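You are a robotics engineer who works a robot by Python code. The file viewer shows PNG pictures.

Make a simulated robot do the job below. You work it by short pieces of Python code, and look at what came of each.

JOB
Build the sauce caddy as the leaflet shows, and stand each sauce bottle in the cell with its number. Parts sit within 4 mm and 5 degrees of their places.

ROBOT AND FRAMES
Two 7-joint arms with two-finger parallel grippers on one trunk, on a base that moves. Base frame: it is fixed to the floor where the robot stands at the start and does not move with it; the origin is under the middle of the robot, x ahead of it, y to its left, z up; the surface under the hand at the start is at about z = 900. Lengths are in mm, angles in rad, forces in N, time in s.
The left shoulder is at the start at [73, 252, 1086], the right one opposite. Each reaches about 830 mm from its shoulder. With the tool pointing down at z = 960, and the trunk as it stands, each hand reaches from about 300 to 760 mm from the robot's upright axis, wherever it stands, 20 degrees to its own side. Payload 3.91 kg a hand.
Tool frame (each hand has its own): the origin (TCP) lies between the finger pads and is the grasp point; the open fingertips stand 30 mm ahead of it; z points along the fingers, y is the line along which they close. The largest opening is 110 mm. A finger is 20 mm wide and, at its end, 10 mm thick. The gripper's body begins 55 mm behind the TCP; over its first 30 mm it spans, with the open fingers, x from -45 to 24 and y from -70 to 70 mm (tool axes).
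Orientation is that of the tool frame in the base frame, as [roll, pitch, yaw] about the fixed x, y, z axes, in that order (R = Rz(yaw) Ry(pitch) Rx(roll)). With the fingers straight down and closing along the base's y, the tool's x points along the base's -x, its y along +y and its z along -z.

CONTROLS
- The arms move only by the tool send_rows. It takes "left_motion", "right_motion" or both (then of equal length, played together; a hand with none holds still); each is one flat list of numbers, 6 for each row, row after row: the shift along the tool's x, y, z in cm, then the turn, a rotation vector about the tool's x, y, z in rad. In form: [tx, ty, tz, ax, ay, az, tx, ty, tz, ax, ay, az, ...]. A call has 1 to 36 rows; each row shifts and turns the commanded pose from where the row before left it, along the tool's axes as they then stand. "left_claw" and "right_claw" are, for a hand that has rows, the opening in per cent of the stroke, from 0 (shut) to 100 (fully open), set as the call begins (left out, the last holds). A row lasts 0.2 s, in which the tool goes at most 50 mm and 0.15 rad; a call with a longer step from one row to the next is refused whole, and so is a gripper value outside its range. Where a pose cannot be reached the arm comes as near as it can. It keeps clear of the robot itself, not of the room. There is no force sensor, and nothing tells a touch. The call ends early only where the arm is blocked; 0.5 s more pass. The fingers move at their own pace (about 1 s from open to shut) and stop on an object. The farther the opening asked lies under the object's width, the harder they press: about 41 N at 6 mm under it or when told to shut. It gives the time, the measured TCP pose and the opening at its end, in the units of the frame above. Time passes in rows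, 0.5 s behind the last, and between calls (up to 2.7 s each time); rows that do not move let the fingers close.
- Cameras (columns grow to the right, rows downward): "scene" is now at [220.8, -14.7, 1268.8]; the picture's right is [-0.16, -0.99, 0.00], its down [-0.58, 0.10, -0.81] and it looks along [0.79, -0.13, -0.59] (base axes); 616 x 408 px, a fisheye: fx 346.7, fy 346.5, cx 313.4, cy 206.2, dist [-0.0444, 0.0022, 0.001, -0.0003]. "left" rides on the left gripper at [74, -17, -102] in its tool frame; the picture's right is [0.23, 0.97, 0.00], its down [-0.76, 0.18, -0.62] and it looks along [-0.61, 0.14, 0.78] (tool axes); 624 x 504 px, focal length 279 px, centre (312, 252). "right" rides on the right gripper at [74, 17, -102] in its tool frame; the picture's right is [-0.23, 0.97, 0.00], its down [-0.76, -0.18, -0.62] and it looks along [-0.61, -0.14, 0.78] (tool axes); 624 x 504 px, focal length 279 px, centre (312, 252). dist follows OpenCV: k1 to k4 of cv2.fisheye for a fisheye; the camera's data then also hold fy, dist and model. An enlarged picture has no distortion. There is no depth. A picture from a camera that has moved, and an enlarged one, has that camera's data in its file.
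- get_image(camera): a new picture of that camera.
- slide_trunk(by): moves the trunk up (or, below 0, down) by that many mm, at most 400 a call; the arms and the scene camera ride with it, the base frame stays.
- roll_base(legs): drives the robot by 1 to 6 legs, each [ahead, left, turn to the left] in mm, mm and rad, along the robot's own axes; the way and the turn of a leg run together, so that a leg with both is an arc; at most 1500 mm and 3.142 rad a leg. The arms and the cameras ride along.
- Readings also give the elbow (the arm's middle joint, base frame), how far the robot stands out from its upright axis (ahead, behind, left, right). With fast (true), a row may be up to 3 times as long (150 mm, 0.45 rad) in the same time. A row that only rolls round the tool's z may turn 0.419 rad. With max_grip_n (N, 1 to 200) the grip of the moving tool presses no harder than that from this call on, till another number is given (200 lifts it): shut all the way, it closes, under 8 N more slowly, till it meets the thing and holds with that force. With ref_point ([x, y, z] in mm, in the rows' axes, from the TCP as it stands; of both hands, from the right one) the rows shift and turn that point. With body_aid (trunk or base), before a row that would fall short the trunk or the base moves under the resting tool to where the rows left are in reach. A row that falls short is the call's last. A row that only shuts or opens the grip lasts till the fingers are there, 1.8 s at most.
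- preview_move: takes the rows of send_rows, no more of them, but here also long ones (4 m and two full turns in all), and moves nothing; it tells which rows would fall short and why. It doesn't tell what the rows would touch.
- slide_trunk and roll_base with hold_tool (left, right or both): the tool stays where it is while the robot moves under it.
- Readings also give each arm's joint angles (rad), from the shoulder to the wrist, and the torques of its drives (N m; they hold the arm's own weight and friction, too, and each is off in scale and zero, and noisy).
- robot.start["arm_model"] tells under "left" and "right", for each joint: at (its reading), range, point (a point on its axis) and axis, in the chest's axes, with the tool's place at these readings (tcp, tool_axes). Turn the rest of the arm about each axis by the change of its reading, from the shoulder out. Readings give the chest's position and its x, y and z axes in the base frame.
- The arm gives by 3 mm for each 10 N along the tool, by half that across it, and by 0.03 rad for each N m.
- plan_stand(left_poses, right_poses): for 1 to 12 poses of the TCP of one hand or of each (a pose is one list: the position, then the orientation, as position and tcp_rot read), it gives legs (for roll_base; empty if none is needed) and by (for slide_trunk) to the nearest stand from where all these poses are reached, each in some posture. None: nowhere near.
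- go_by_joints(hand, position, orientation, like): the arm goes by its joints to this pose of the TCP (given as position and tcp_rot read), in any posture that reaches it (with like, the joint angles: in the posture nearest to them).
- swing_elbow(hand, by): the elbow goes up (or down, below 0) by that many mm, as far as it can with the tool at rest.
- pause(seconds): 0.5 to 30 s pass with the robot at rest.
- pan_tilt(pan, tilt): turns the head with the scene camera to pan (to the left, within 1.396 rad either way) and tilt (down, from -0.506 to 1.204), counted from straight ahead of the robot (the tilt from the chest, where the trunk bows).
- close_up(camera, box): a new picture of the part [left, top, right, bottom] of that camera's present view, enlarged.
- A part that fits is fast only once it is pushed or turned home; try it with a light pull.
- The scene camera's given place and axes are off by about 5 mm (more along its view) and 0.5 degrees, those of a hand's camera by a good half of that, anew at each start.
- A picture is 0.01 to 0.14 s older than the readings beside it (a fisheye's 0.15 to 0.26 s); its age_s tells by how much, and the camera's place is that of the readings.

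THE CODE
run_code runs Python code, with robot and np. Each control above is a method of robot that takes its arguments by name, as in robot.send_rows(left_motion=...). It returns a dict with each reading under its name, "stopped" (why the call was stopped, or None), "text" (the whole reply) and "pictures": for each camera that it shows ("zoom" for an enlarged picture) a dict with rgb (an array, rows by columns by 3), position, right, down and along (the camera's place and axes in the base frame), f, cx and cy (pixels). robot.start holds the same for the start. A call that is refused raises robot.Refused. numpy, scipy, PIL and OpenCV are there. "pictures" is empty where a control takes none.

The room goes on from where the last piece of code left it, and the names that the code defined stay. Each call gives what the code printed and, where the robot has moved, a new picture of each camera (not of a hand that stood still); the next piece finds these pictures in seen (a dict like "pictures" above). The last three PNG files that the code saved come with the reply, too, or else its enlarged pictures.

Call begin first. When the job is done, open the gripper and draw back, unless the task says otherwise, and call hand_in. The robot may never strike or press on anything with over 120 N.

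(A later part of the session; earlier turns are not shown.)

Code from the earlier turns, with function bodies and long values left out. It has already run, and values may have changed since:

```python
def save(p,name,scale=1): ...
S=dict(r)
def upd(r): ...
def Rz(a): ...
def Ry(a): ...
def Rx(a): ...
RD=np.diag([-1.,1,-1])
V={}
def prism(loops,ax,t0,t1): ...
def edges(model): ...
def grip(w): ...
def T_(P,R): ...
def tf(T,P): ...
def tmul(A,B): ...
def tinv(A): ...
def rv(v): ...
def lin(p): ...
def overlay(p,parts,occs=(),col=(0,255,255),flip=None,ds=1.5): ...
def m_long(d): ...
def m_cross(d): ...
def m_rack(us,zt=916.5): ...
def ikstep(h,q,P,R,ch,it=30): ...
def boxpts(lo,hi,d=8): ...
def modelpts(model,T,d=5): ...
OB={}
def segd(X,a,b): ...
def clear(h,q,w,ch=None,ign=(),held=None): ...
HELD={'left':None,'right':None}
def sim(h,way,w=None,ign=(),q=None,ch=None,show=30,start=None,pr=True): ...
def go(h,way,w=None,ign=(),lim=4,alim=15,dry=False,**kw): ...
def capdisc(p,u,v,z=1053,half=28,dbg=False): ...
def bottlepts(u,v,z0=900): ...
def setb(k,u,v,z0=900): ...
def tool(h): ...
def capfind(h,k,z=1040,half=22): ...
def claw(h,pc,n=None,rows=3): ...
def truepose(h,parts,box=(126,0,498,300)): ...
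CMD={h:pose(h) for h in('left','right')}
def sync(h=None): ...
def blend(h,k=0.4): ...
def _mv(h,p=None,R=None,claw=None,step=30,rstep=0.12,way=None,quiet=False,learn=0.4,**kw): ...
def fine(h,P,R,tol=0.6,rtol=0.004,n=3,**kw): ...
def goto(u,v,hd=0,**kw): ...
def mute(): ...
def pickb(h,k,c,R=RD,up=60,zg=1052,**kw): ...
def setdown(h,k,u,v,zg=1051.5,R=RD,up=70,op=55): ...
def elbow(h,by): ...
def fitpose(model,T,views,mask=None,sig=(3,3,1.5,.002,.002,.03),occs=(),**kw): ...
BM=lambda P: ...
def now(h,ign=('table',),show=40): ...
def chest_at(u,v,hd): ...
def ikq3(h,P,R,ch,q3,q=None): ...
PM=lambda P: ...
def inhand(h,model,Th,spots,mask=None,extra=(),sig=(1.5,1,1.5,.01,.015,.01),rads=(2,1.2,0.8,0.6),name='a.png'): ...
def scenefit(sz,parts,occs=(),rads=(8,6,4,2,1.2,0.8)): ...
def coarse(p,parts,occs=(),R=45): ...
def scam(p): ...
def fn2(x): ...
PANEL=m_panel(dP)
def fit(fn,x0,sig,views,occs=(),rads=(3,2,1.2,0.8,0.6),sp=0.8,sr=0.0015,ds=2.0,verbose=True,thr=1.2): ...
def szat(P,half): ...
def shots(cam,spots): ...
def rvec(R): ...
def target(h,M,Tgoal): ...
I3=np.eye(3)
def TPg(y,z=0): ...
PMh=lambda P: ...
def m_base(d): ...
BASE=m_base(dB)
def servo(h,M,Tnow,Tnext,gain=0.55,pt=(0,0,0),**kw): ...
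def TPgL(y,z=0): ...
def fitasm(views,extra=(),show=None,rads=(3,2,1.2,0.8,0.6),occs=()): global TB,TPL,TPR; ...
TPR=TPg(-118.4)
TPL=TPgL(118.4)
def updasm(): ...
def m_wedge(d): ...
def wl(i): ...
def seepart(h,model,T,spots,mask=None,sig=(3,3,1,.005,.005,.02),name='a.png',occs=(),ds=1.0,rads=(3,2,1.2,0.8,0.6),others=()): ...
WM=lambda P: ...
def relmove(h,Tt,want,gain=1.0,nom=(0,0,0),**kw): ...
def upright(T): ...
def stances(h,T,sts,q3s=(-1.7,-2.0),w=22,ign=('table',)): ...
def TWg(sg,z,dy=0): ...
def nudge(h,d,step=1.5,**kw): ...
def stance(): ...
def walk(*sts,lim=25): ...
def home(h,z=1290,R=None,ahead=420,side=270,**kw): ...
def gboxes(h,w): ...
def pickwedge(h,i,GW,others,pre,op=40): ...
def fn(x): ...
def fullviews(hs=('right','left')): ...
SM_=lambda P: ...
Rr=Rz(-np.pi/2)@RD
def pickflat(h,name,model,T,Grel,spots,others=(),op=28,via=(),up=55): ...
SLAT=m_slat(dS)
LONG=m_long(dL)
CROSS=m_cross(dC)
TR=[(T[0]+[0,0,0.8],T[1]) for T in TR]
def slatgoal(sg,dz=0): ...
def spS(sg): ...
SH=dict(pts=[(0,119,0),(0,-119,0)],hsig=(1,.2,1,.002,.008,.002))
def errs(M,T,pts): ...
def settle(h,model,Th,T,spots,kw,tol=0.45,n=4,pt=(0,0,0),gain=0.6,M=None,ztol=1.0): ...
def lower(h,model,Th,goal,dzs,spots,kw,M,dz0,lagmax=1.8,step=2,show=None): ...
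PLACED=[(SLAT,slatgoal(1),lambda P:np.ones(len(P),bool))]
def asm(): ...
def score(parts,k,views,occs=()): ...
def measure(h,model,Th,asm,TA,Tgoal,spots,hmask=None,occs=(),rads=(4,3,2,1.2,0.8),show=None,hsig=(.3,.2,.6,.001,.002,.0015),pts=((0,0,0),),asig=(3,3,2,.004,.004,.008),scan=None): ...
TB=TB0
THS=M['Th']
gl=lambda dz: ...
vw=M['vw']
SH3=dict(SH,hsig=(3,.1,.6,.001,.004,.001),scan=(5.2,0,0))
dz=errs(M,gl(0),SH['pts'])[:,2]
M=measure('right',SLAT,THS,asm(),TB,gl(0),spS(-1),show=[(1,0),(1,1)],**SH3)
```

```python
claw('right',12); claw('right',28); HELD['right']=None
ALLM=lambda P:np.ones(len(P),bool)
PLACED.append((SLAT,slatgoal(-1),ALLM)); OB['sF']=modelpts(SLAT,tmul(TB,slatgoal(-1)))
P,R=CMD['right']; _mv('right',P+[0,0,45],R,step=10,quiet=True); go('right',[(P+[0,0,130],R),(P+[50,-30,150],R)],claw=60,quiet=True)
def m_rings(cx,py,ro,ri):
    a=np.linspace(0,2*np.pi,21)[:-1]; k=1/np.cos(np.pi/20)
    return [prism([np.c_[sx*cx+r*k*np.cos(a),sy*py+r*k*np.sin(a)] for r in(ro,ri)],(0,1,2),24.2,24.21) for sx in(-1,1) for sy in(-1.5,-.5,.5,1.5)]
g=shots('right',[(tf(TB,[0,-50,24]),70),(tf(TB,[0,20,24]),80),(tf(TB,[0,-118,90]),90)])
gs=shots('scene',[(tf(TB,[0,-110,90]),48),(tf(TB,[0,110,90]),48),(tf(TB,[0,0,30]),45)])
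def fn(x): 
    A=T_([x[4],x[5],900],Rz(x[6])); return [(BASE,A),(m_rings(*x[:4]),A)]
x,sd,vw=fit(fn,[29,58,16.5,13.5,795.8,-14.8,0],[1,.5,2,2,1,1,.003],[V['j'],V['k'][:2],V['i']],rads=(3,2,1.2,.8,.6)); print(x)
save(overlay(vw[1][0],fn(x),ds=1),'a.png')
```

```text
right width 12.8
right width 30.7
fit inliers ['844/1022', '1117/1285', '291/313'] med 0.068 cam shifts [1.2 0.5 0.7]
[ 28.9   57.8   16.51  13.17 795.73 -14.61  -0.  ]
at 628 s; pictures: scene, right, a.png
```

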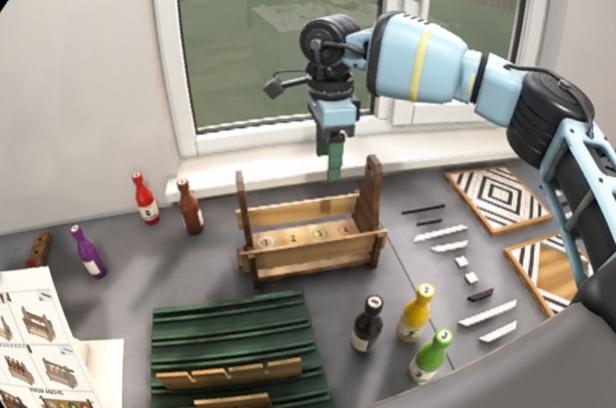

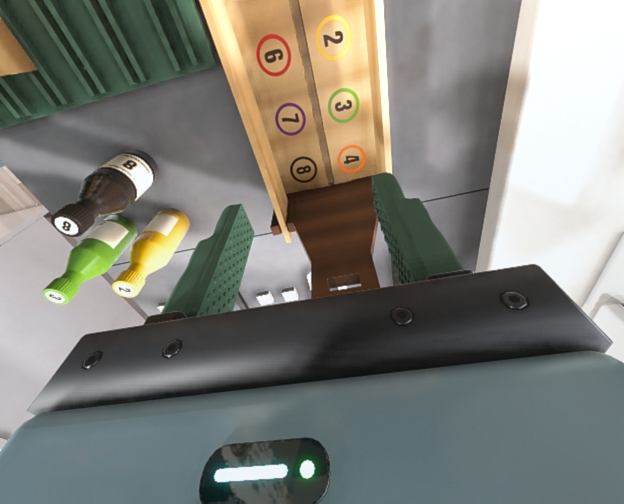

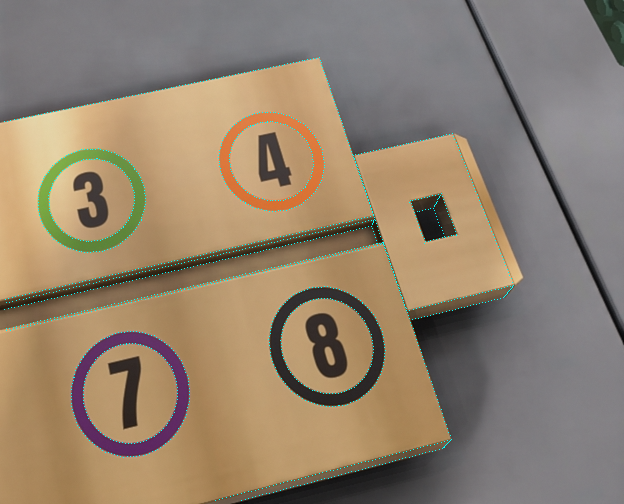

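```python
RINGS=m_rings(28.9,57.8,16.5,13.17); BASE0=BASE; BASE=BASE0+RINGS
def updasm():
    OB['base']=modelpts(BASE0,TB); OB['panelR']=modelpts(PANEL,tmul(TB,TPR)); OB['panelL']=modelpts(PANEL,tmul(TB,TPL))
    for i,(m,T,_) in enumerate(PLACED): OB['pl%d'%i]=modelpts(m,tmul(TB,T))
del OB['sB'],OB['sF']
go('right',([730,-40,1200],RD@Ry(0.05)),claw=100,quiet=True)
g2=shots('right',[(tf(TB,[0,-118,80]),75),(tf(TB,[0,118,80]),75),(tf(TB,[0,0,24]),75)])
gs=shots('scene',[(tf(TB,[0,-110,90]),48),(tf(TB,[0,110,90]),48),(tf(TB,[0,0,30]),45)])
for i in range(2):
    vw,ps=fitasm([g,g2,gs],occs=[(SLAT,tmul(TB,slatgoal(s))) for s in(1,-1)]+[(grip(110),tool('right'))],show=[(1,1),(2,1)])
PLACED[:]=[(SLAT,slatgoal(s),ALLM) for s in(1,-1)]; updasm()
GL=T_([0,-29,64.2+7],Rr)
THL=pickflat('right','long',LONG,TR[2],GL,[([0,-20,55],130),([0,-50,55],70)],others=[(CROSS,TR[3],SM_)],via=[([600,100,1200],Rz(-1.2)@RD)],up=95)
print(THL[0],rvec(THL[1]@Rr))
```

```text
fit inliers ['1304/1482', '1591/1974', '1365/1594'] med 0.073 cam shifts [0.5 0.4 1.3]
base [796.5 -16.3 900. ] [-0.3 -0.4  7.5]
R mortise [  -0.33 -119.11   17.68] notches [ -58.06 -119.11   93.73] [  57.54 -119.26   93.62] slot [  -0.17 -119.29  195.28]
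L mortise [  0.73 118.95  17.88] notches [ 58.56 118.98  93.86] [-57.04 118.94  93.9 ] slot [  0.79 118.97 195.48]
fit inliers ['1307/1485', '1592/1980', '1374/1604'] med 0.073 cam shifts [0.5 0.4 1.1]
base [796.5 -16.2 900.1] [ 0.  -0.4  7.6]
R mortise [  -0.35 -119.1    17.73] notches [ -58.07 -119.08   93.79] [  57.53 -119.24   93.67] slot [  -0.16 -119.24  195.33]
L mortise [  0.93 118.98  17.82] notches [ 58.7  119.01  93.85] [-56.9  119.01  93.79] slot [  0.84 119.06 195.42]
right at [ 531.   138.9 1054.3] err [ 1.1  1.2 -0. ] [-3.  3.  4.] w 31.1 q [1.89, 0.2, -1.81, 1.99, -1.46, 1.31, 0.25] el [ 577. -154. 1319.]
fit inliers ['367/424'] med 0.053 cam shifts [0.]
d [-0.59 -0.77  0.1 ] [-0.1 -0.2  0.6] sd [0.15 0.13 0.25]
sim right err 0.0 q [1.77, 0.18, -1.93, 1.97, -1.63, 1.22, 0.29] el [ 584. -147. 1277.] {'crossM/finger': 15}
corr [-1.62 -1.93  0.14]
right at [ 528.6  137.  1008.9] err [-0.6  0.1 -0.5] [ 3.  3. -4.] w 31.1 q [1.82, 0.19, -1.88, 1.99, -1.57, 1.26, 0.28] el [ 585. -153. 1293.]
fit inliers ['261/351'] med 0.097 cam shifts [0.]
d [-1.27 -1.17  0.35] [0.1 1.5 4.4] sd [0.16 0.14 0.24]
corr [-0.38 -1.19  0.88]
right at [528.4 137.5 980.5] err [-0.6  1.3  0.5] [ 5.  4. -0.] w 31.1 q [1.76, 0.18, -1.92, 1.97, -1.63, 1.23, 0.28] el [ 585. -148. 1275.]
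fit inliers ['148/255'] med 0.11 cam shifts [0.]
d [ 0.43 -0.04  2.03] [0.  2.9 1.2] sd [0.22 0.16 0.26]
grasp err [-0.32  1.72 -1.32]
right width 5.0
right at [ 529.1  135.7 1075. ] err [ 1.1 -0.6  0.6] [ 1. -2. -0.] w 5.0 q [1.92, 0.22, -1.77, 2.02, -1.43, 1.34, 0.25] el [ 575. -163. 1331.]
[27.05  0.42 69.97] [ 0. -0. -0.]
at 643 s; pictures: scene, right, a.png, m.png
```

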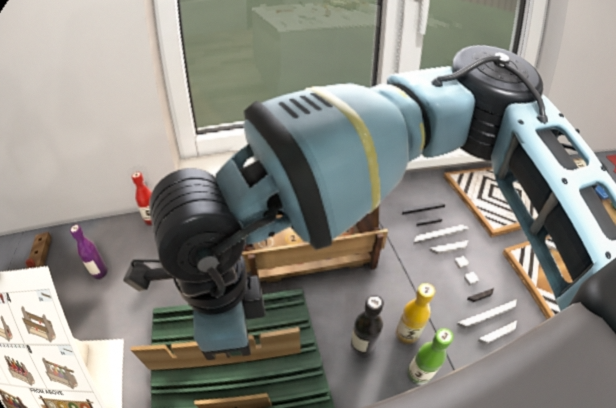

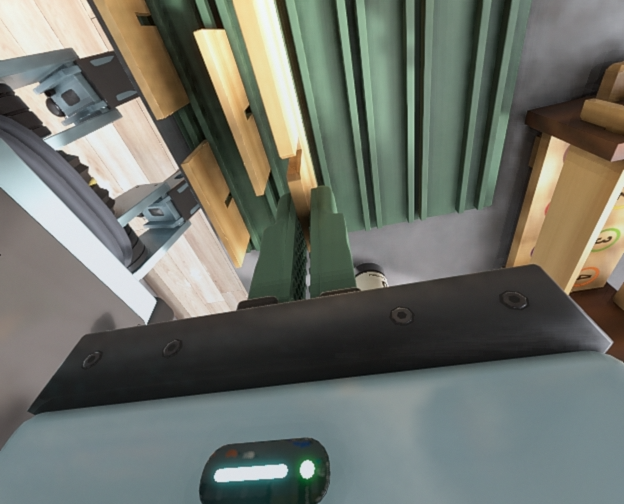

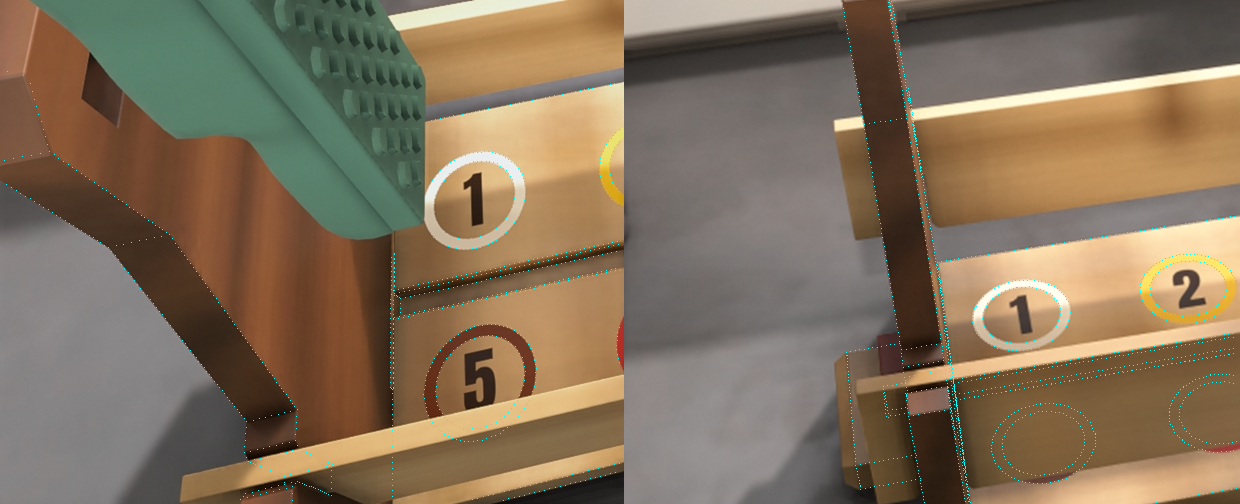

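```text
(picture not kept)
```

```python
HELD['right']=([-86,-4,5],[141,4,70])
THL=(THL[0]*[1,0,1]+[0,0.2,0.8],THL[1])
def gL(dz,yaw=0): return T_([0,0,18.0+dz],Rz(yaw))
Tw=tmul(tmul(TB,gL(30,0.35)),tinv(THL))
go('right',[([560,120,1150],Rr),([680,20,1215],Rr),(Tw[0]+[0,0,195],Tw[1])],quiet=True)
go('right',(Tw[0]+[0,0,60],Tw[1]),step=15,lim=3); now('right')
spLg={'right':[([0,-20,70],120),([0,-70,40],80)],'scene':[([0,-100,85],32),([0,100,85],32),([0,0,60],70)]}
LH=dict(pts=[(0,112,0),(0,-112,0)],hsig=(1.5,.3,1.5,.004,.01,.003),scan=(4,0,2))
M=measure('right',LONG,THL,asm(),TB,gL(90,0.35),spLg,show=[(1,0),(1,1)],**LH)
```

```text
near {'panelR/held': 5, 'panelL/held': 5}
right at [ 804.5  -40.8 1077.8] err [-1.1  1.1 -0.9] [-3. -2. -5.] w 5.0 q [1.79, 0.46, -1.73, 1.19, -1.44, 1.49, -1.13] el [ 568. -239. 1285.]
now {'panelL/held': 4, 'panelR/held': 6, 'pl1/held': 18, 'pl0/held': 19, 'panelR/body': 35}
scan [2.4 0.  0.8]
fit inliers ['947/1036', '2811/3584'] med 0.095 cam shifts [0.  0.7]
asm d [-0.2  0.5 -0.4] [-1.  0. -1.] hand d [ 2.8 -0.1  1. ] [ 1.  5. -0.] ERR [[-1.35, 3.07, -1.41], [-2.05, 2.81, -1.96]] rot [ 2.3  0.8 -3.4]
at 648 s; pictures: scene, right, a.png
```

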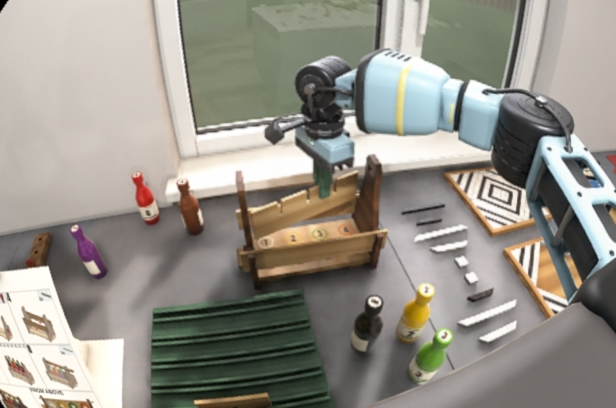

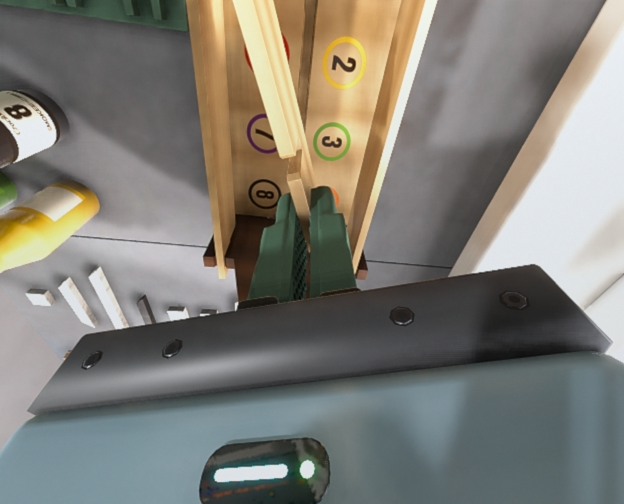

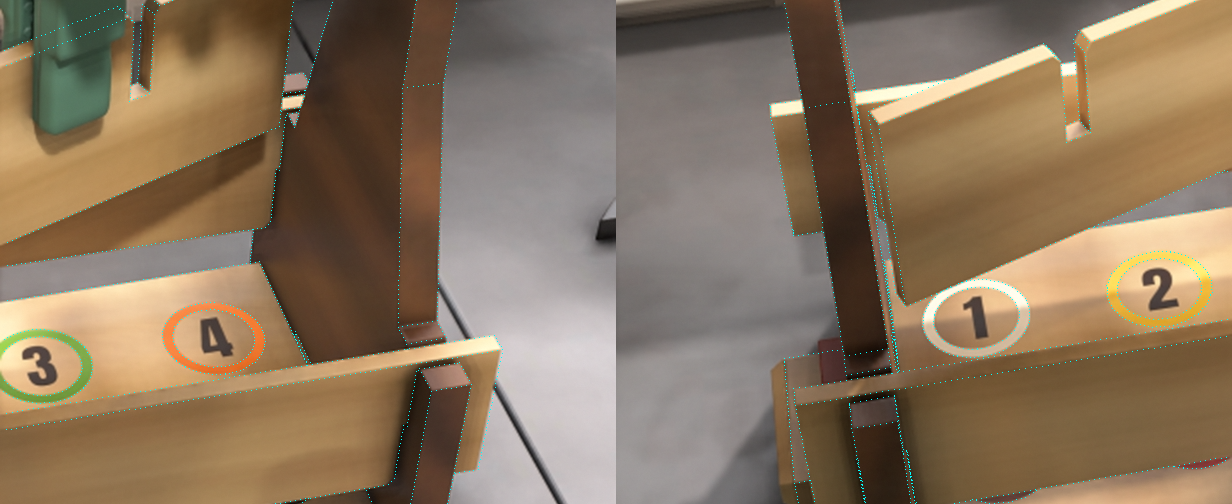

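```python
THL=M['Th']; LH=dict(pts=[(0,112,0),(0,-112,0)],hsig=(.5,.1,.5,.001,.004,.001),scan=(2,0,0))
servo('right',M,gL(90,0.35),gL(90,0.35),gain=0.85,quiet=True)
_mv('right',CMD['right'][0]+[0,0,-70],step=8,learn=0,quiet=True)
M=settle('right',LONG,THL,gL(20,0.35),spLg,LH,tol=1.0,gain=0.55,n=2,ztol=1.5)
servo('right',M,gL(20,0.35),gL(18,0.15),gain=0.4,rstep=0.04,quiet=True)
M=settle('right',LONG,THL,gL(18,0.15),spLg,LH,tol=1.0,gain=0.55,n=2,ztol=1.5)
servo('right',M,gL(18,0.15),gL(12,0),gain=0.4,rstep=0.025,quiet=True)
M=settle('right',LONG,THL,gL(12,0),spLg,dict(LH,show=[(0,0),(1,1)]),tol=0.65,gain=0.45,n=4,ztol=1.0)
```

```text
scan [-0.  0.  0.]
fit inliers ['659/704', '2096/2881'] med 0.103 cam shifts [0.  0.4]
asm d [ 0.8 -0.2 -0.4] [1. 2. 1.] hand d [0.2 0.  0.2] [-1.  1. -0.] ERR [[-1.47, 0.44, 0.91], [-0.23, 0.9, 0.51]] rot [1.8 0.2 5.9]
scan [-0.  0.  0.]
fit inliers ['660/706', '2105/2878'] med 0.102 cam shifts [0.  0.3]
asm d [ 0.8 -0.2 -0.3] [1. 2. 1.] hand d [0.1 0.  0.2] [-0.  1.  0.] ERR [[-1.21, 0.26, 0.54], [-0.02, 0.7, 0.06]] rot [2.  0.6 5.7]
scan [-0.  0.  0.]
fit inliers ['665/712', '2114/2882'] med 0.104 cam shifts [0.  0.4]
asm d [-0.1 -0.4 -0.9] [1. 3. 1.] hand d [0.1 0.  0.2] [-0.  1. -0.] ERR [[0.9, 0.39, 0.18], [0.3, 0.17, -0.26]] rot [ 1.8  0.8 -2.8]
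scan [-0.  0.  0.]
fit inliers ['602/635', '1991/2776'] med 0.104 cam shifts [0.  0.5]
asm d [-0.4 -0.9 -0.6] [ 1.  3. -1.] hand d [-0.3 -0.1  0.5] [-0. -2. -1.] ERR [[0.64, -0.07, -1.47], [0.52, -0.09, -1.32]] rot [-1.5  5.3 -0.5]
scan [-0.  0.  0.]
fit inliers ['570/603', '1977/2707'] med 0.104 cam shifts [0.  0.4]
asm d [ 0.2 -0.3 -0.9] [0. 0. 0.] hand d [-0.1 -0.   0.4] [-0. -1. -0.] ERR [[-0.3, -0.17, -1.07], [0.14, -0.17, -0.66]] rot [-1.9  5.8  2. ]
at 657 s; pictures: scene, right, m.png, a.png
```

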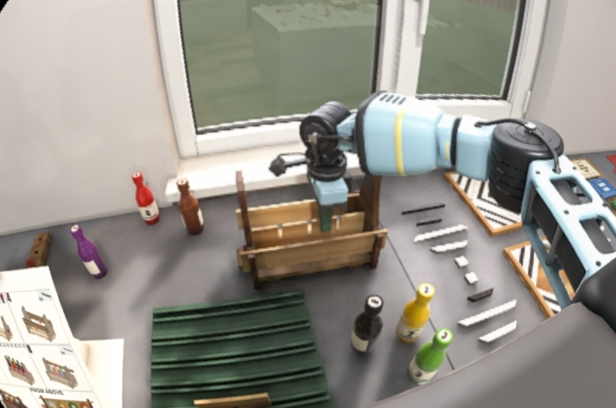

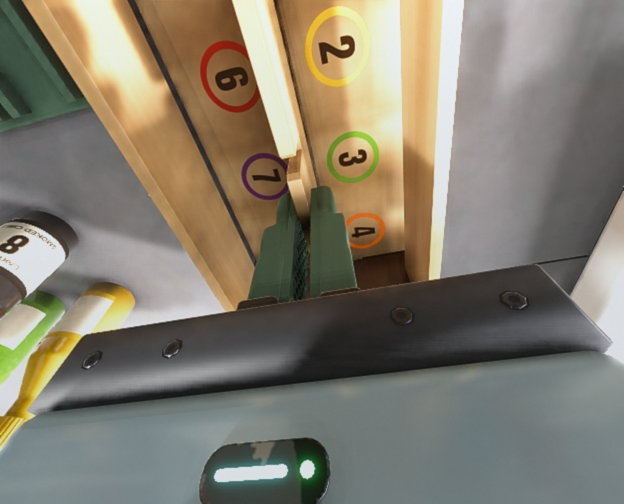

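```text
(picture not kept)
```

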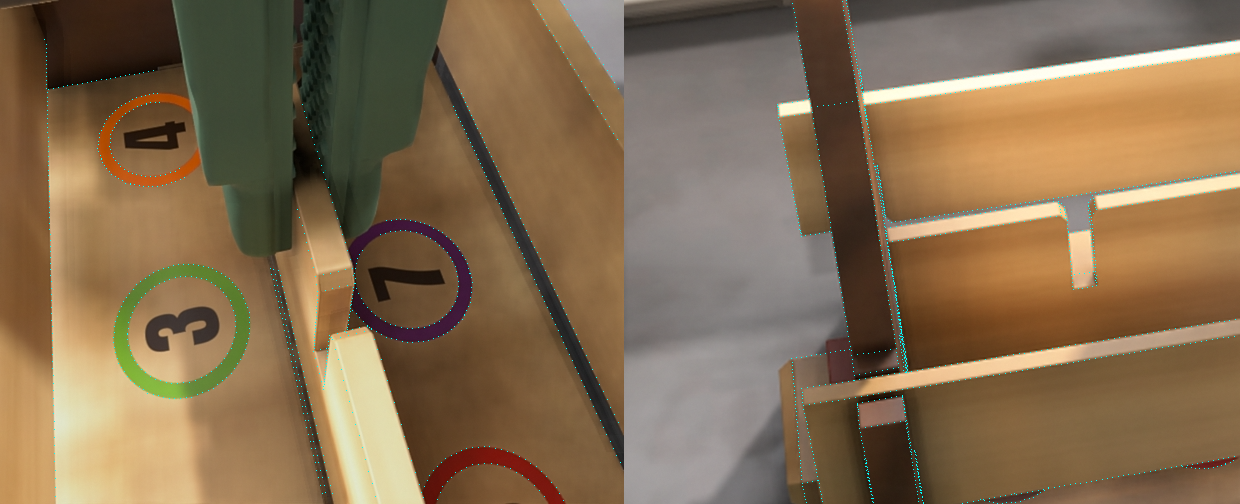

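```python
M,ok=lower('right',LONG,THL,gL,[3,-1],spLg,LH,M,12,step=1.5,lagmax=2.0)
print(tool('right')[0]-CMD['right'][0])
```

```text
scan [-0.  0.  0.]
fit inliers ['549/570', '1977/2720'] med 0.109 cam shifts [0.  0.7]
asm d [ 0.2 -0.8 -0.3] [-1.  0.  1.] hand d [-0.   0.  -0.2] [-0. -1. -0.] ERR [[-0.81, -0.37, -0.06], [-0.4, -0.37, 0.28]] rot [-1.5  6.7  1.8]
scan [-0.  0.  0.]
fit inliers ['539/559', '1941/2708'] med 0.107 cam shifts [0.  0.4]
asm d [ 0.3 -0.2 -0.6] [-0.  0.  1.] hand d [-0.2 -0.1  0.4] [ 0. -1. -0.] ERR [[0.02, -0.25, 1.63], [0.39, -0.25, 1.17]] rot [2.1 2.8 1.6]
[ 0.49 -0.35  1.62]
at 659 s; pictures: scene, right, m.png
```

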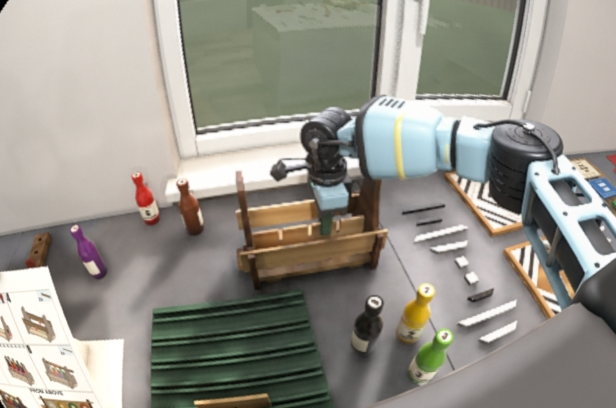

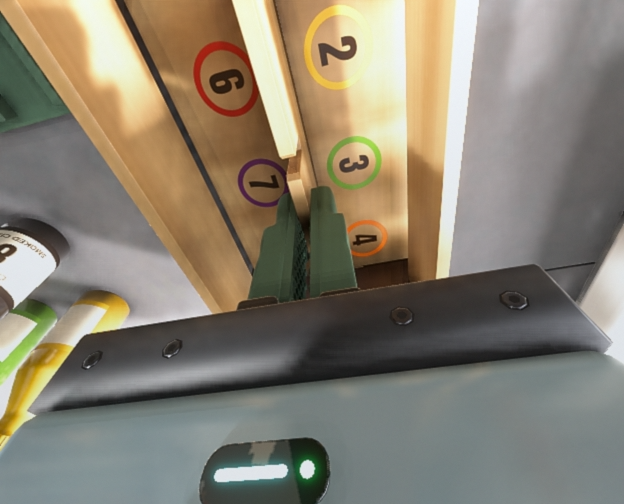

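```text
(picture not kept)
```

```python
nudge('right',[0,0,0.8],quiet=True)
claw('right',12); claw('right',26); HELD['right']=None
P,R=CMD['right']; _mv('right',P+[0,0,45],R,step=10,quiet=True); go('right',(P+[0,0,170],R),quiet=True)
g=shots('right',[(tf(TB,[0,-60,60]),70),(tf(TB,[0,10,60]),80)])
go('right',([700,-40,1190],RD@Ry(-0.1)),claw=100,quiet=True)
g2=shots('right',[(tf(TB,[0,-70,60]),75),(tf(TB,[0,70,60]),75)])
gs=shots('scene',[(tf(TB,[0,-70,70]),45),(tf(TB,[0,70,70]),45)])
def fitpart(model,T,views,sig=(1,1,1,.005,.05,.005),mask=ALLM,show=None,rads=(3,2,1.2,0.8,0.6),base=None):
    global TB
    b=asm() if base is None else base
    def f(x):
        A=(TB[0]+x[:3],rv(x[3:6])@TB[1]); return [(m,tmul(A,t),mk) for m,t,mk in b]+[(model,tmul(A,(T[0]+x[6:9],rv(x[9:12])@T[1])),mask)]
    x,sd,vw=fit(f,np.zeros(12),np.r_[2,2,.3,.001,.001,.01,sig],views,rads=rads); ps=f(x); TB=ps[0][1]
    print('base',TB[0].round(1),(rvec(TB[1])*1000).round(1),'part d',x[6:9],(x[9:]*1000).round(1))
    if show: save(np.hstack([overlay(vw[a][b_],ps)[:504] if vw[a][b_]['rgb'].shape[0]==504 else overlay(vw[a][b_],ps)[56:560] for a,b_ in show]),'a.png')
    else: mute()
    return (T[0]+x[6:9],rv(x[9:12])@T[1])
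TLg=fitpart(LONG,T_([0,0,19.2],I3),[g,g2,gs],show=[(0,1),(1,0)])
```

```text
right width 12.6
right width 28.9
fit inliers ['1258/1343', '1290/1626', '1333/1741'] med 0.097 cam shifts [0.5 0.4 0.9]
base [797.  -16.6 900.1] [-0.4  0.8  7.5] part d [ 0.39 -0.18  0.29] [ 0.8  0.2 -0.3]
at 669 s; pictures: scene, right, a.png
```

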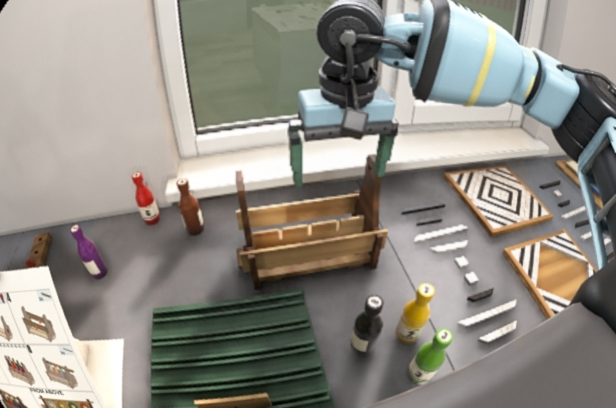

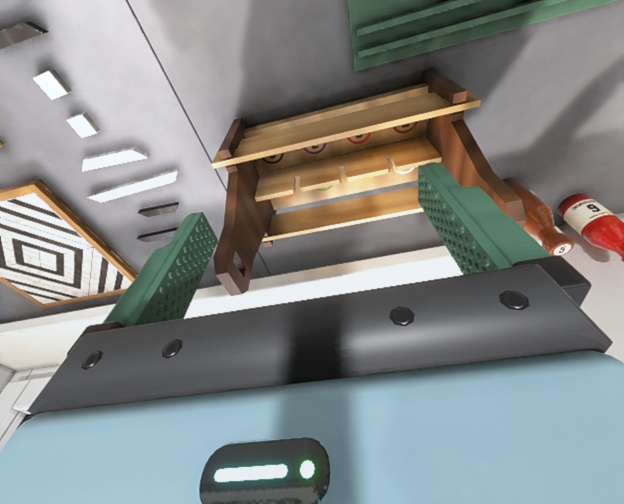

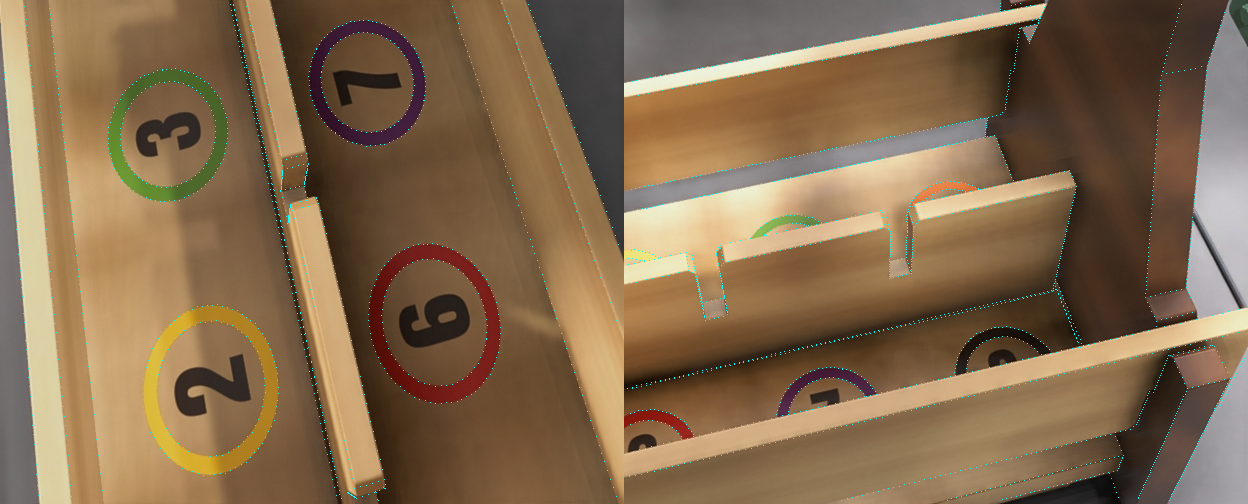

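```python
PLACED.append((LONG,TLg,ALLM)); updasm()
home('right',z=1240,ahead=420,side=250)
walk((125,190,0.0)); upd(robot.pan_tilt(pan=-0.3,tilt=0.62))
GC=T_([0,34.5,65.7],Rr@Ry(-np.radians(30)))
G=tmul(upright(TR[3]),GC)
sim('right',[([500,150,1180],Rz(-0.9)@RD@Ry(-0.3)),(G[0]+[0,0,75],G[1]),G],w=31,ign=('crossM',))
THC=pickflat('right','crossM',CROSS,TR[3],GC,[([0,0,40],100)],via=[([500,150,1180],Rz(-0.9)@RD@Ry(-0.3))],up=95)
print(tinv(THC)[0])
```

```text
stance [119.16 192.01  -0.01]
sim right err 0.0 q [1.73, -0.15, -2.0, 1.44, -1.47, 1.67, -0.01] el [ 450.   15. 1261.] {'crossL/finger': 9, 'rack/finger': 25, 'leaflet/cam': 27}
right at [ 480.8  199.1 1048.3] err [-1.7 -1.9 -0.5] [-1. -7. -1.] w 30.8 q [1.89, -0.13, -1.94, 1.52, -1.35, 1.72, -0.02] el [ 446.    5. 1315.]
fit inliers ['90/110'] med 0.06 cam shifts [0.]
d [-1.42 -2.24  0.44] [ 0.2 -3.1  2.1] sd [0.14 0.57 0.56]
sim right err 0.0 q [1.76, -0.17, -2.04, 1.45, -1.43, 1.63, -0.02] el [ 448.   17. 1273.] {'crossL/finger': 8, 'rack/finger': 26, 'crossR/finger': 29, 'leaflet/cam': 30}
corr [ 0.21 -0.3   0.96]
right at [ 481.   199.9 1006.2] err [-1.  -0.1  1.9] [ 2. -0. -2.] w 30.8 q [1.82, -0.14, -1.99, 1.49, -1.4, 1.67, -0.01] el [ 448.   12. 1289.]
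fit inliers ['93/113'] med 0.053 cam shifts [0.]
d [ 0.92 -0.36 -0.13] [-0.1 -0.5 -0.5] sd [0.14 0.75 0.53]
corr [ 0.97 -1.49 -2.07]
right at [483.2 199.  975.4] err [ 0.6 -0.2  2.3] [ 3. -0. -3.] w 30.8 q [1.76, -0.16, -2.03, 1.45, -1.44, 1.63, -0.02] el [ 448.   18. 1273.]
fit inliers ['99/117'] med 0.035 cam shifts [0.]
d [-0.59 -0.2   0.02] [ 0.  -0.3  0.8] sd [0.16 0.93 0.5 ]
grasp err [1.83 0.73 1.23]
right width 5.2
right at [ 483.5  198.4 1069.4] err [ 0.9 -0.7  1.1] [-2.  3.  2.] w 5.2 q [1.94, -0.12, -1.92, 1.52, -1.31, 1.75, -0.04] el [ 447.    4. 1335.]
[ 1.79 35.24 66.93]
at 684 s; pictures: scene, right, left, m.png
```

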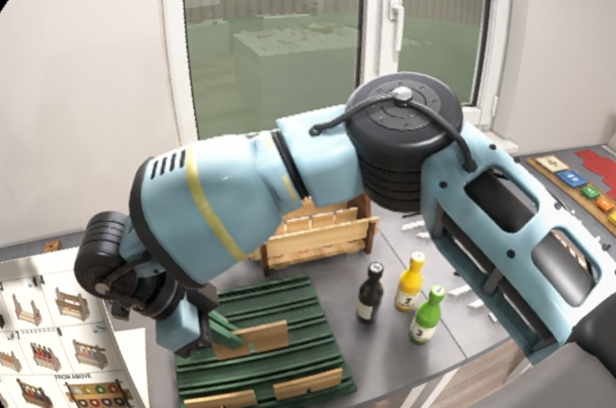

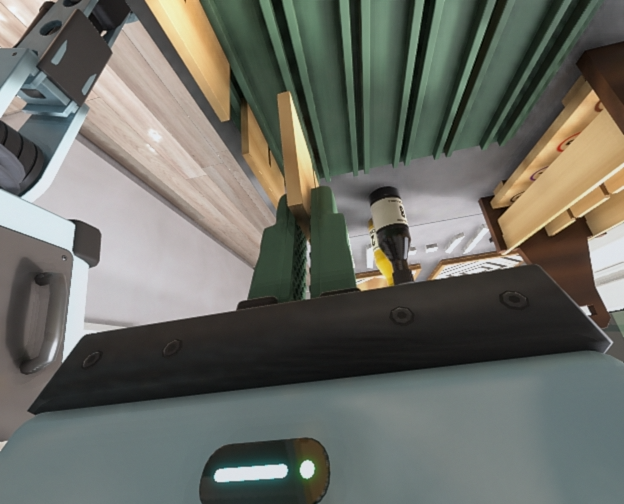

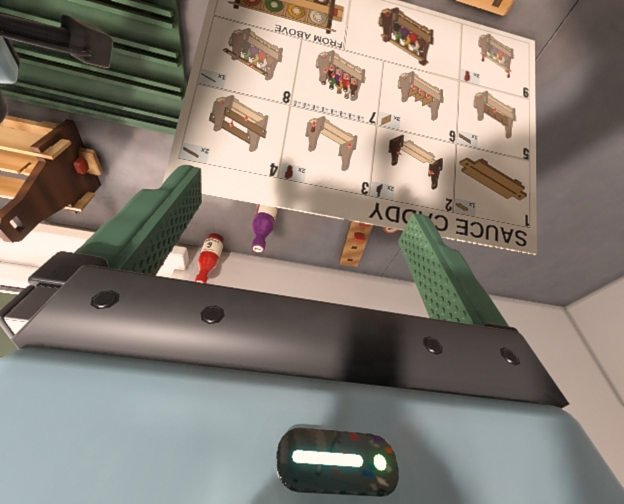

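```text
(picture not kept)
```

```python
def fixth(Th,Grel):
    Ti=tinv(Th); return tinv(T_([0.0,Ti[0][1],Ti[0][2]],Rx(rvec(Ti[1]@Grel[1].T)[0])@Grel[1]))
THC=inhand('right',CROSS,fixth(THC,GC),[([0,20,35],90)],sig=(1,.5,1,.005,.01,.005),name=None); print(tinv(THC)[0])
def heldbox(model,Th,m=1):
    A,B=edges(model); P=tf(Th,A); return (P.min(0)-m,P.max(0)+m)
HELD['right']=heldbox(CROSS,THC)
def gC(k): 
    c=tf(TLg,[0,k*57.9,34]); return lambda dz,yaw=0:T_([c[0],c[1],24.3+dz],Rz(np.pi/2+yaw))
gc=gC(0)
Tw=tmul(tmul(TB,gc(85)),tinv(THC))
go('right',[([520,130,1150],Rz(0.5)@CMD['right'][1]),(Tw[0]+[-70,0,90],Tw[1]),(Tw[0]+[0,0,40],Tw[1])],quiet=True); HELD['right']=None
go('right',Tw,step=15); now('right')
def spC(k): return {'right':[([0,k*58,80],120),([-10,k*58,90],60)],'scene':[([0,k*58,100],24),([0,0,70],55)]}
CH=dict(pts=[(0,54,0),(0,-54,0)],hsig=(1,.3,1,.004,.01,.003),scan=(2,0,2))
M=measure('right',CROSS,THC,asm(),TB,gc(85),spC(0),show=[(0,0),(1,0)],**CH)
```

```text
fit inliers ['57/63'] med 0.037 cam shifts [0.]
inhand d [0.4  0.19 0.05] [-2.4  0.2 -2.3] sd [0.6  0.11 0.91] [2.8 9.1 3.6]
[-0.01 34.93 67.16]
right at [ 761.9  -16.9 1078.3] err [-0.7  0.1  1.7] [-0. -0. -1.] w 5.2 q [1.85, 0.51, -1.91, 1.3, -1.77, 1.0, -2.24] el [ 425. -201. 1298.]
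now {}
scan [-0.8  0.  -1.2]
fit inliers ['642/819', '1575/1988'] med 0.098 cam shifts [0.  0.2]
asm d [-0.   1.   1.1] [ 1.  2. -0.] hand d [-0.   0.1 -1.8] [1. 6. 1.] ERR [[-1.73, -0.64, 2.37], [-1.73, -0.92, 1.94]] rot [-0.5  3.9 -2.5]
at 689 s; pictures: scene, right, a.png
```

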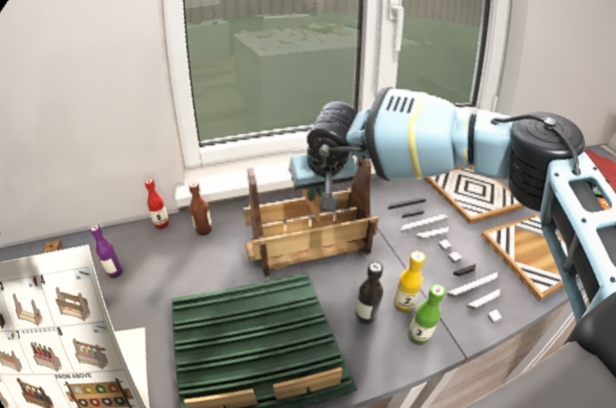

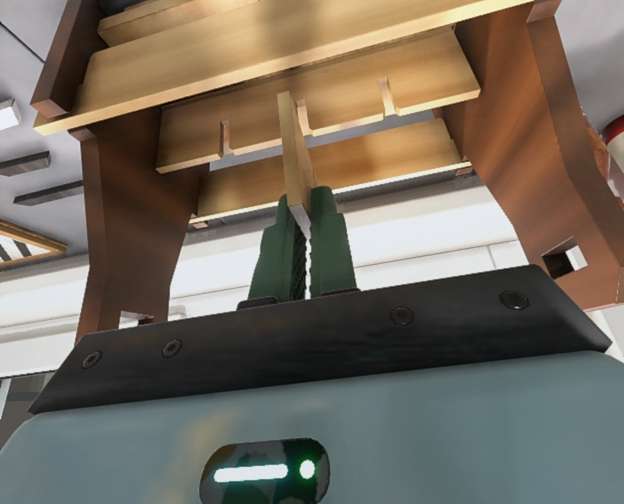

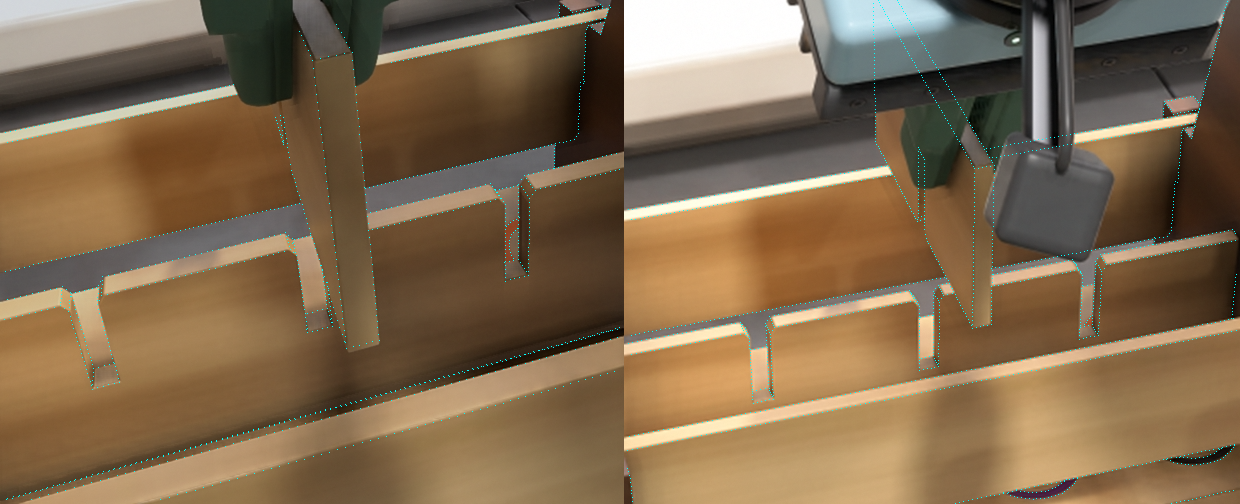

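```python
go('left',([620,215,1210],Rz(-1.0)@RD@Ry(-0.2)))
def spC(k): return {'right':[([0,k*58,80],120),([-10,k*58,90],60)],'scene':[([0,k*58,100],24),([0,0,70],55)],'left':[([-10,k*58,95],55),([0,0,70],100)]}
CH=dict(pts=[(0,54,0),(0,-54,0)],hsig=(1.5,.3,1.5,.004,.01,.003),scan=(2,0,2))
M=measure('right',CROSS,M['Th'],asm(),TB,gc(85),spC(0),show=[(2,0),(2,1)],**CH); print(tinv(M['Th'])[0])
```

```text
left at [ 620.5  214.3 1209.5] err [ 0.5 -0.7 -0.5] [-1. -1.  2.] w 110.0 q [2.02, 0.29, -1.64, 1.4, 1.85, -1.45, 0.12] el [ 437.  507. 1366.]
scan [ 0.8  0.  -0. ]
fit inliers ['670/824', '1578/1984', '1637/2258'] med 0.111 cam shifts [0.  0.3 0.3]
asm d [0.1 1.1 1.1] [1. 2. 0.] hand d [ 1.   0.1 -0.3] [1. 4. 1.] ERR [[-2.65, -0.87, 2.39], [-2.65, -1.37, 1.51]] rot [-1.3  8.1 -4.6]
[-0.28 33.67 65.46]
at 693 s; pictures: scene, left, a.png
```

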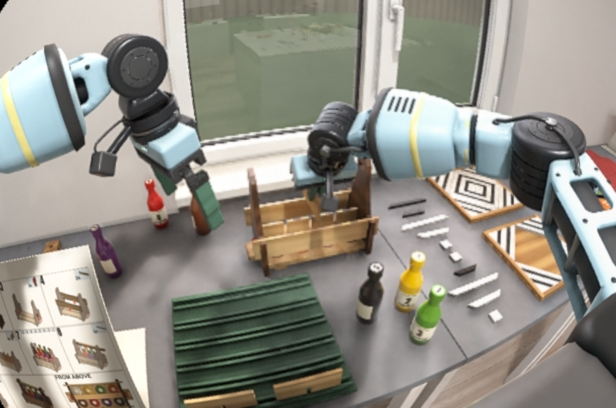

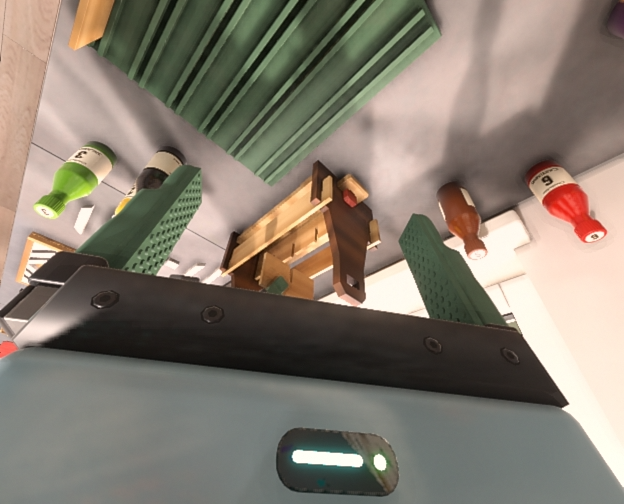

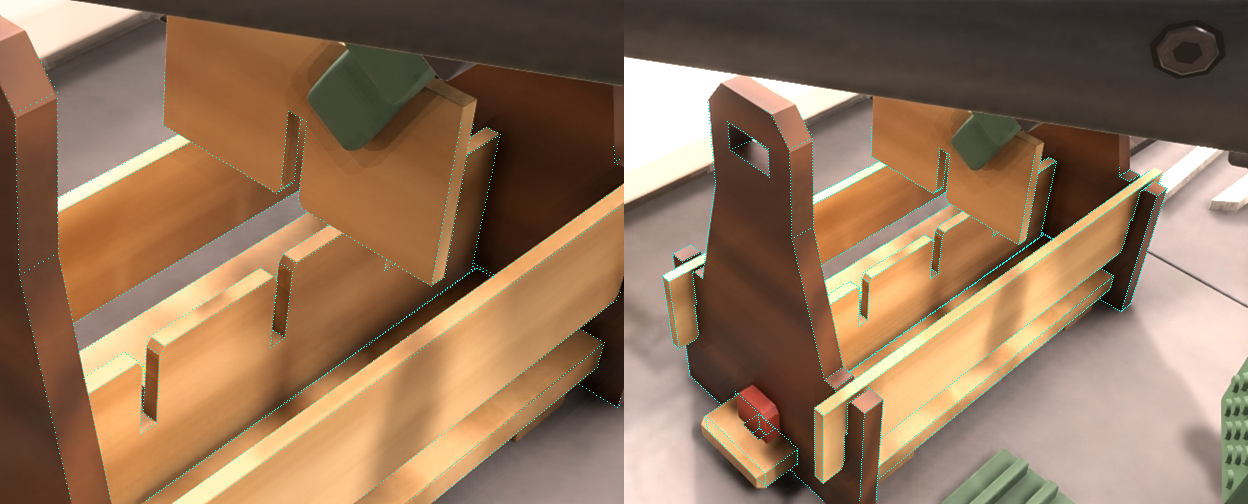

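```python
THC=M['Th']; CH=dict(pts=[(0,54,0),(0,-54,0)],hsig=(.4,.1,.4,.001,.004,.001))
def putcross(k,M,THC,dz0=85):
    gc=gC(k)
    servo('right',M,gc(dz0),gc(74),gain=0.75,step=3,quiet=True)
    M=settle('right',CROSS,THC,gc(74),spC(k),CH,tol=0.55,gain=0.45,n=4)
    M,ok=lower('right',CROSS,THC,gc,[66],spC(k),CH,M,74,step=1.5)
    if not ok: return M,66
    M,ok=lower('right',CROSS,THC,gc,[34],spC(k),CH,M,66,step=3)
    if not ok: return M,34
    M=settle('right',CROSS,THC,gc(34),spC(k),CH,tol=0.7,gain=0.45,n=3,M=M,ztol=1.3)
    M,ok=lower('right',CROSS,THC,gc,[25,8,-1.5],spC(k),CH,M,34,step=2,show=[(0,0),(2,0)])
    return M,ok
M,ok=putcross(0,M,THC); print(ok,tool('right')[0]-CMD['right'][0])
```

```text
fit inliers ['596/703', '1495/1916', '1551/2223'] med 0.113 cam shifts [0.  0.5 0.2]
asm d [-0.7  1.1 -0.3] [1. 1. 0.] hand d [-0.1 -0.   0. ] [ 0.  1. -0.] ERR [[-1.28, -0.09, 0.83], [-1.29, -0.59, -0.16]] rot [-0.8  9.2 -4.6]
fit inliers ['576/697', '1495/1872', '1557/2217'] med 0.112 cam shifts [0.  0.5 0.2]
asm d [0.6 0.4 0.3] [-0.  2.  2.] hand d [ 0.  0. -0.] [-0.  1. -0.] ERR [[-0.6, 1.55, 0.17], [-0.6, 1.07, 0.3]] rot [ 4.8 -1.3 -4.4]
fit inliers ['573/699', '1467/1914', '1537/2217'] med 0.114 cam shifts [0.  1.4 0.7]
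asm d [-0.1  1.  -0.1] [-1.  1. -0.] hand d [-0. -0.  0.] [0. 1. 0.] ERR [[0.31, -0.66, 0.07], [0.31, -0.21, -0.14]] rot [-3.2  1.9  4.2]
fit inliers ['581/708', '1489/1883', '1574/2214'] med 0.11 cam shifts [0.  1.3 0.5]
asm d [0.  1.  0.7] [2. 2. 2.] hand d [ 0.2  0.  -0. ] [-0.  1.  0.] ERR [[-0.86, 0.39, -0.09], [-0.86, 0.72, -0.25]] rot [-4.1  1.5  3.1]
fit inliers ['581/695', '1478/1853', '1575/2218'] med 0.108 cam shifts [0.  0.3 0.2]
asm d [0.3 0.9 0.9] [-0.  1.  1.] hand d [-0. -0.  0.] [0. 1. 0.] ERR [[-0.38, 1.05, -0.41], [-0.38, 0.61, -0.34]] rot [ 5.2 -0.7 -4.1]
fit inliers ['567/686', '1379/1773', '1531/2175'] med 0.114 cam shifts [0.  0.4 0.3]
asm d [-0.7  1.3  0.3] [-0.  1.  1.] hand d [-0.  -0.   0.1] [0. 1. 0.] ERR [[0.37, 0.32, 0.89], [0.37, -0.16, 0.94]] rot [ 4.9 -0.5 -4.4]
fit inliers ['363/438', '1154/1487', '1338/1955'] med 0.117 cam shifts [0.  0.3 0.3]
asm d [ 0.5  1.1 -0.2] [ 1. -1.  1.] hand d [-0.1 -0.   0.1] [ 0. -0.  0.] ERR [[0.54, 0.34, 0.73], [0.54, -0.21, 0.91]] rot [ 4.8 -1.7 -5.1]
fit inliers ['322/378', '838/1176', '1209/1820'] med 0.131 cam shifts [0.  0.5 0.1]
asm d [0.1 1.2 0.4] [1. 1. 1.] hand d [-0. -0. -0.] [-0.  1. -0.] ERR [[-0.67, 0.25, -0.07], [-0.67, -0.33, -0.04]] rot [ 4.9 -0.3 -5.4]
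fit inliers ['180/222', '742/1066', '1060/1618'] med 0.127 cam shifts [0.  0.3 0.2]
asm d [-0.5  0.7 -0.5] [1. 1. 1.] hand d [-0.  -0.  -0.2] [ 0. -0. -0.] ERR [[-0.61, 0.49, 1.08], [-0.61, -0.02, 1.43]] rot [ 5.2 -3.3 -4.7]
fit inliers ['125/158', '713/1016', '1081/1556'] med 0.113 cam shifts [0.  0.4 0.2]
asm d [1.  1.2 0.4] [ 1. -0.  3.] hand d [0.  0.  0.1] [ 0.  1. -0.] ERR [[-0.05, 0.87, 0.12], [-0.05, 0.19, 0.1]] rot [ 4.9  0.1 -6.3]
True [-0.17  1.4   3.26]
at 708 s; pictures: scene, right, m.png, a.png
```

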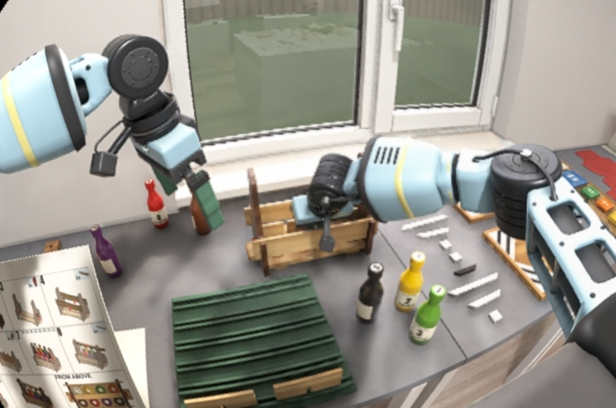

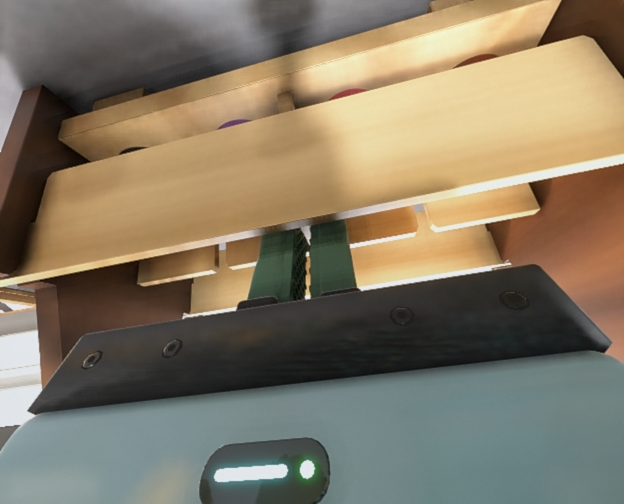

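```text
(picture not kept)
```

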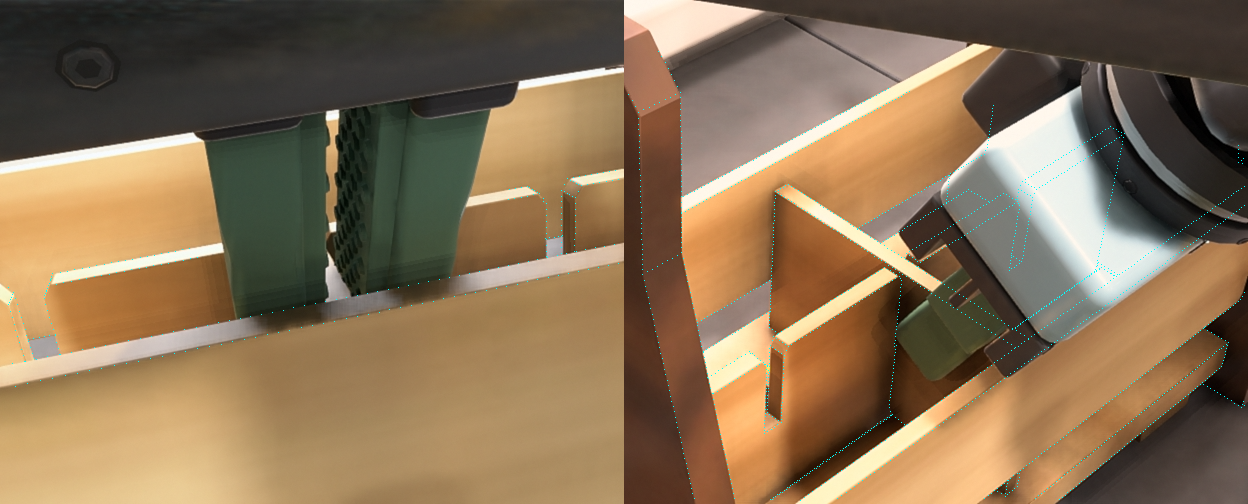

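```python
def letgo_cross(k):
    nudge('right',[0,0,2],quiet=True); claw('right',12); claw('right',24); HELD['right']=None
    P,R=CMD['right']; _mv('right',P+[-10,0,40],R,step=8,quiet=True); _mv('right',P+[-50,0,110],R,step=20,quiet=True)
    PLACED.append((CROSS,gC(k)(0),ALLM)); updasm()
letgo_cross(0)
LOBS=CMD['left']
go('left',([520,520,1300],RD@Ry(-0.2)),quiet=True)
G=tmul(upright(TR[5]),GC)
via=[([620,20,1170],RD@Ry(-0.45)),([470,200,1180],Rz(-0.9)@RD@Ry(-0.4))]
sim('right',via+[(G[0]+[0,0,75],G[1]),G],w=31,ign=('crossL',))
```

```text
right width 12.8
right width 25.9
sim right err 0.0 q [1.79, -0.4, -2.08, 1.32, -1.29, 1.6, 0.04] el [ 420.   91. 1278.] {'leaflet/cam': 25, 'rack/finger': 25}
at 717 s; pictures: scene, right, left
```

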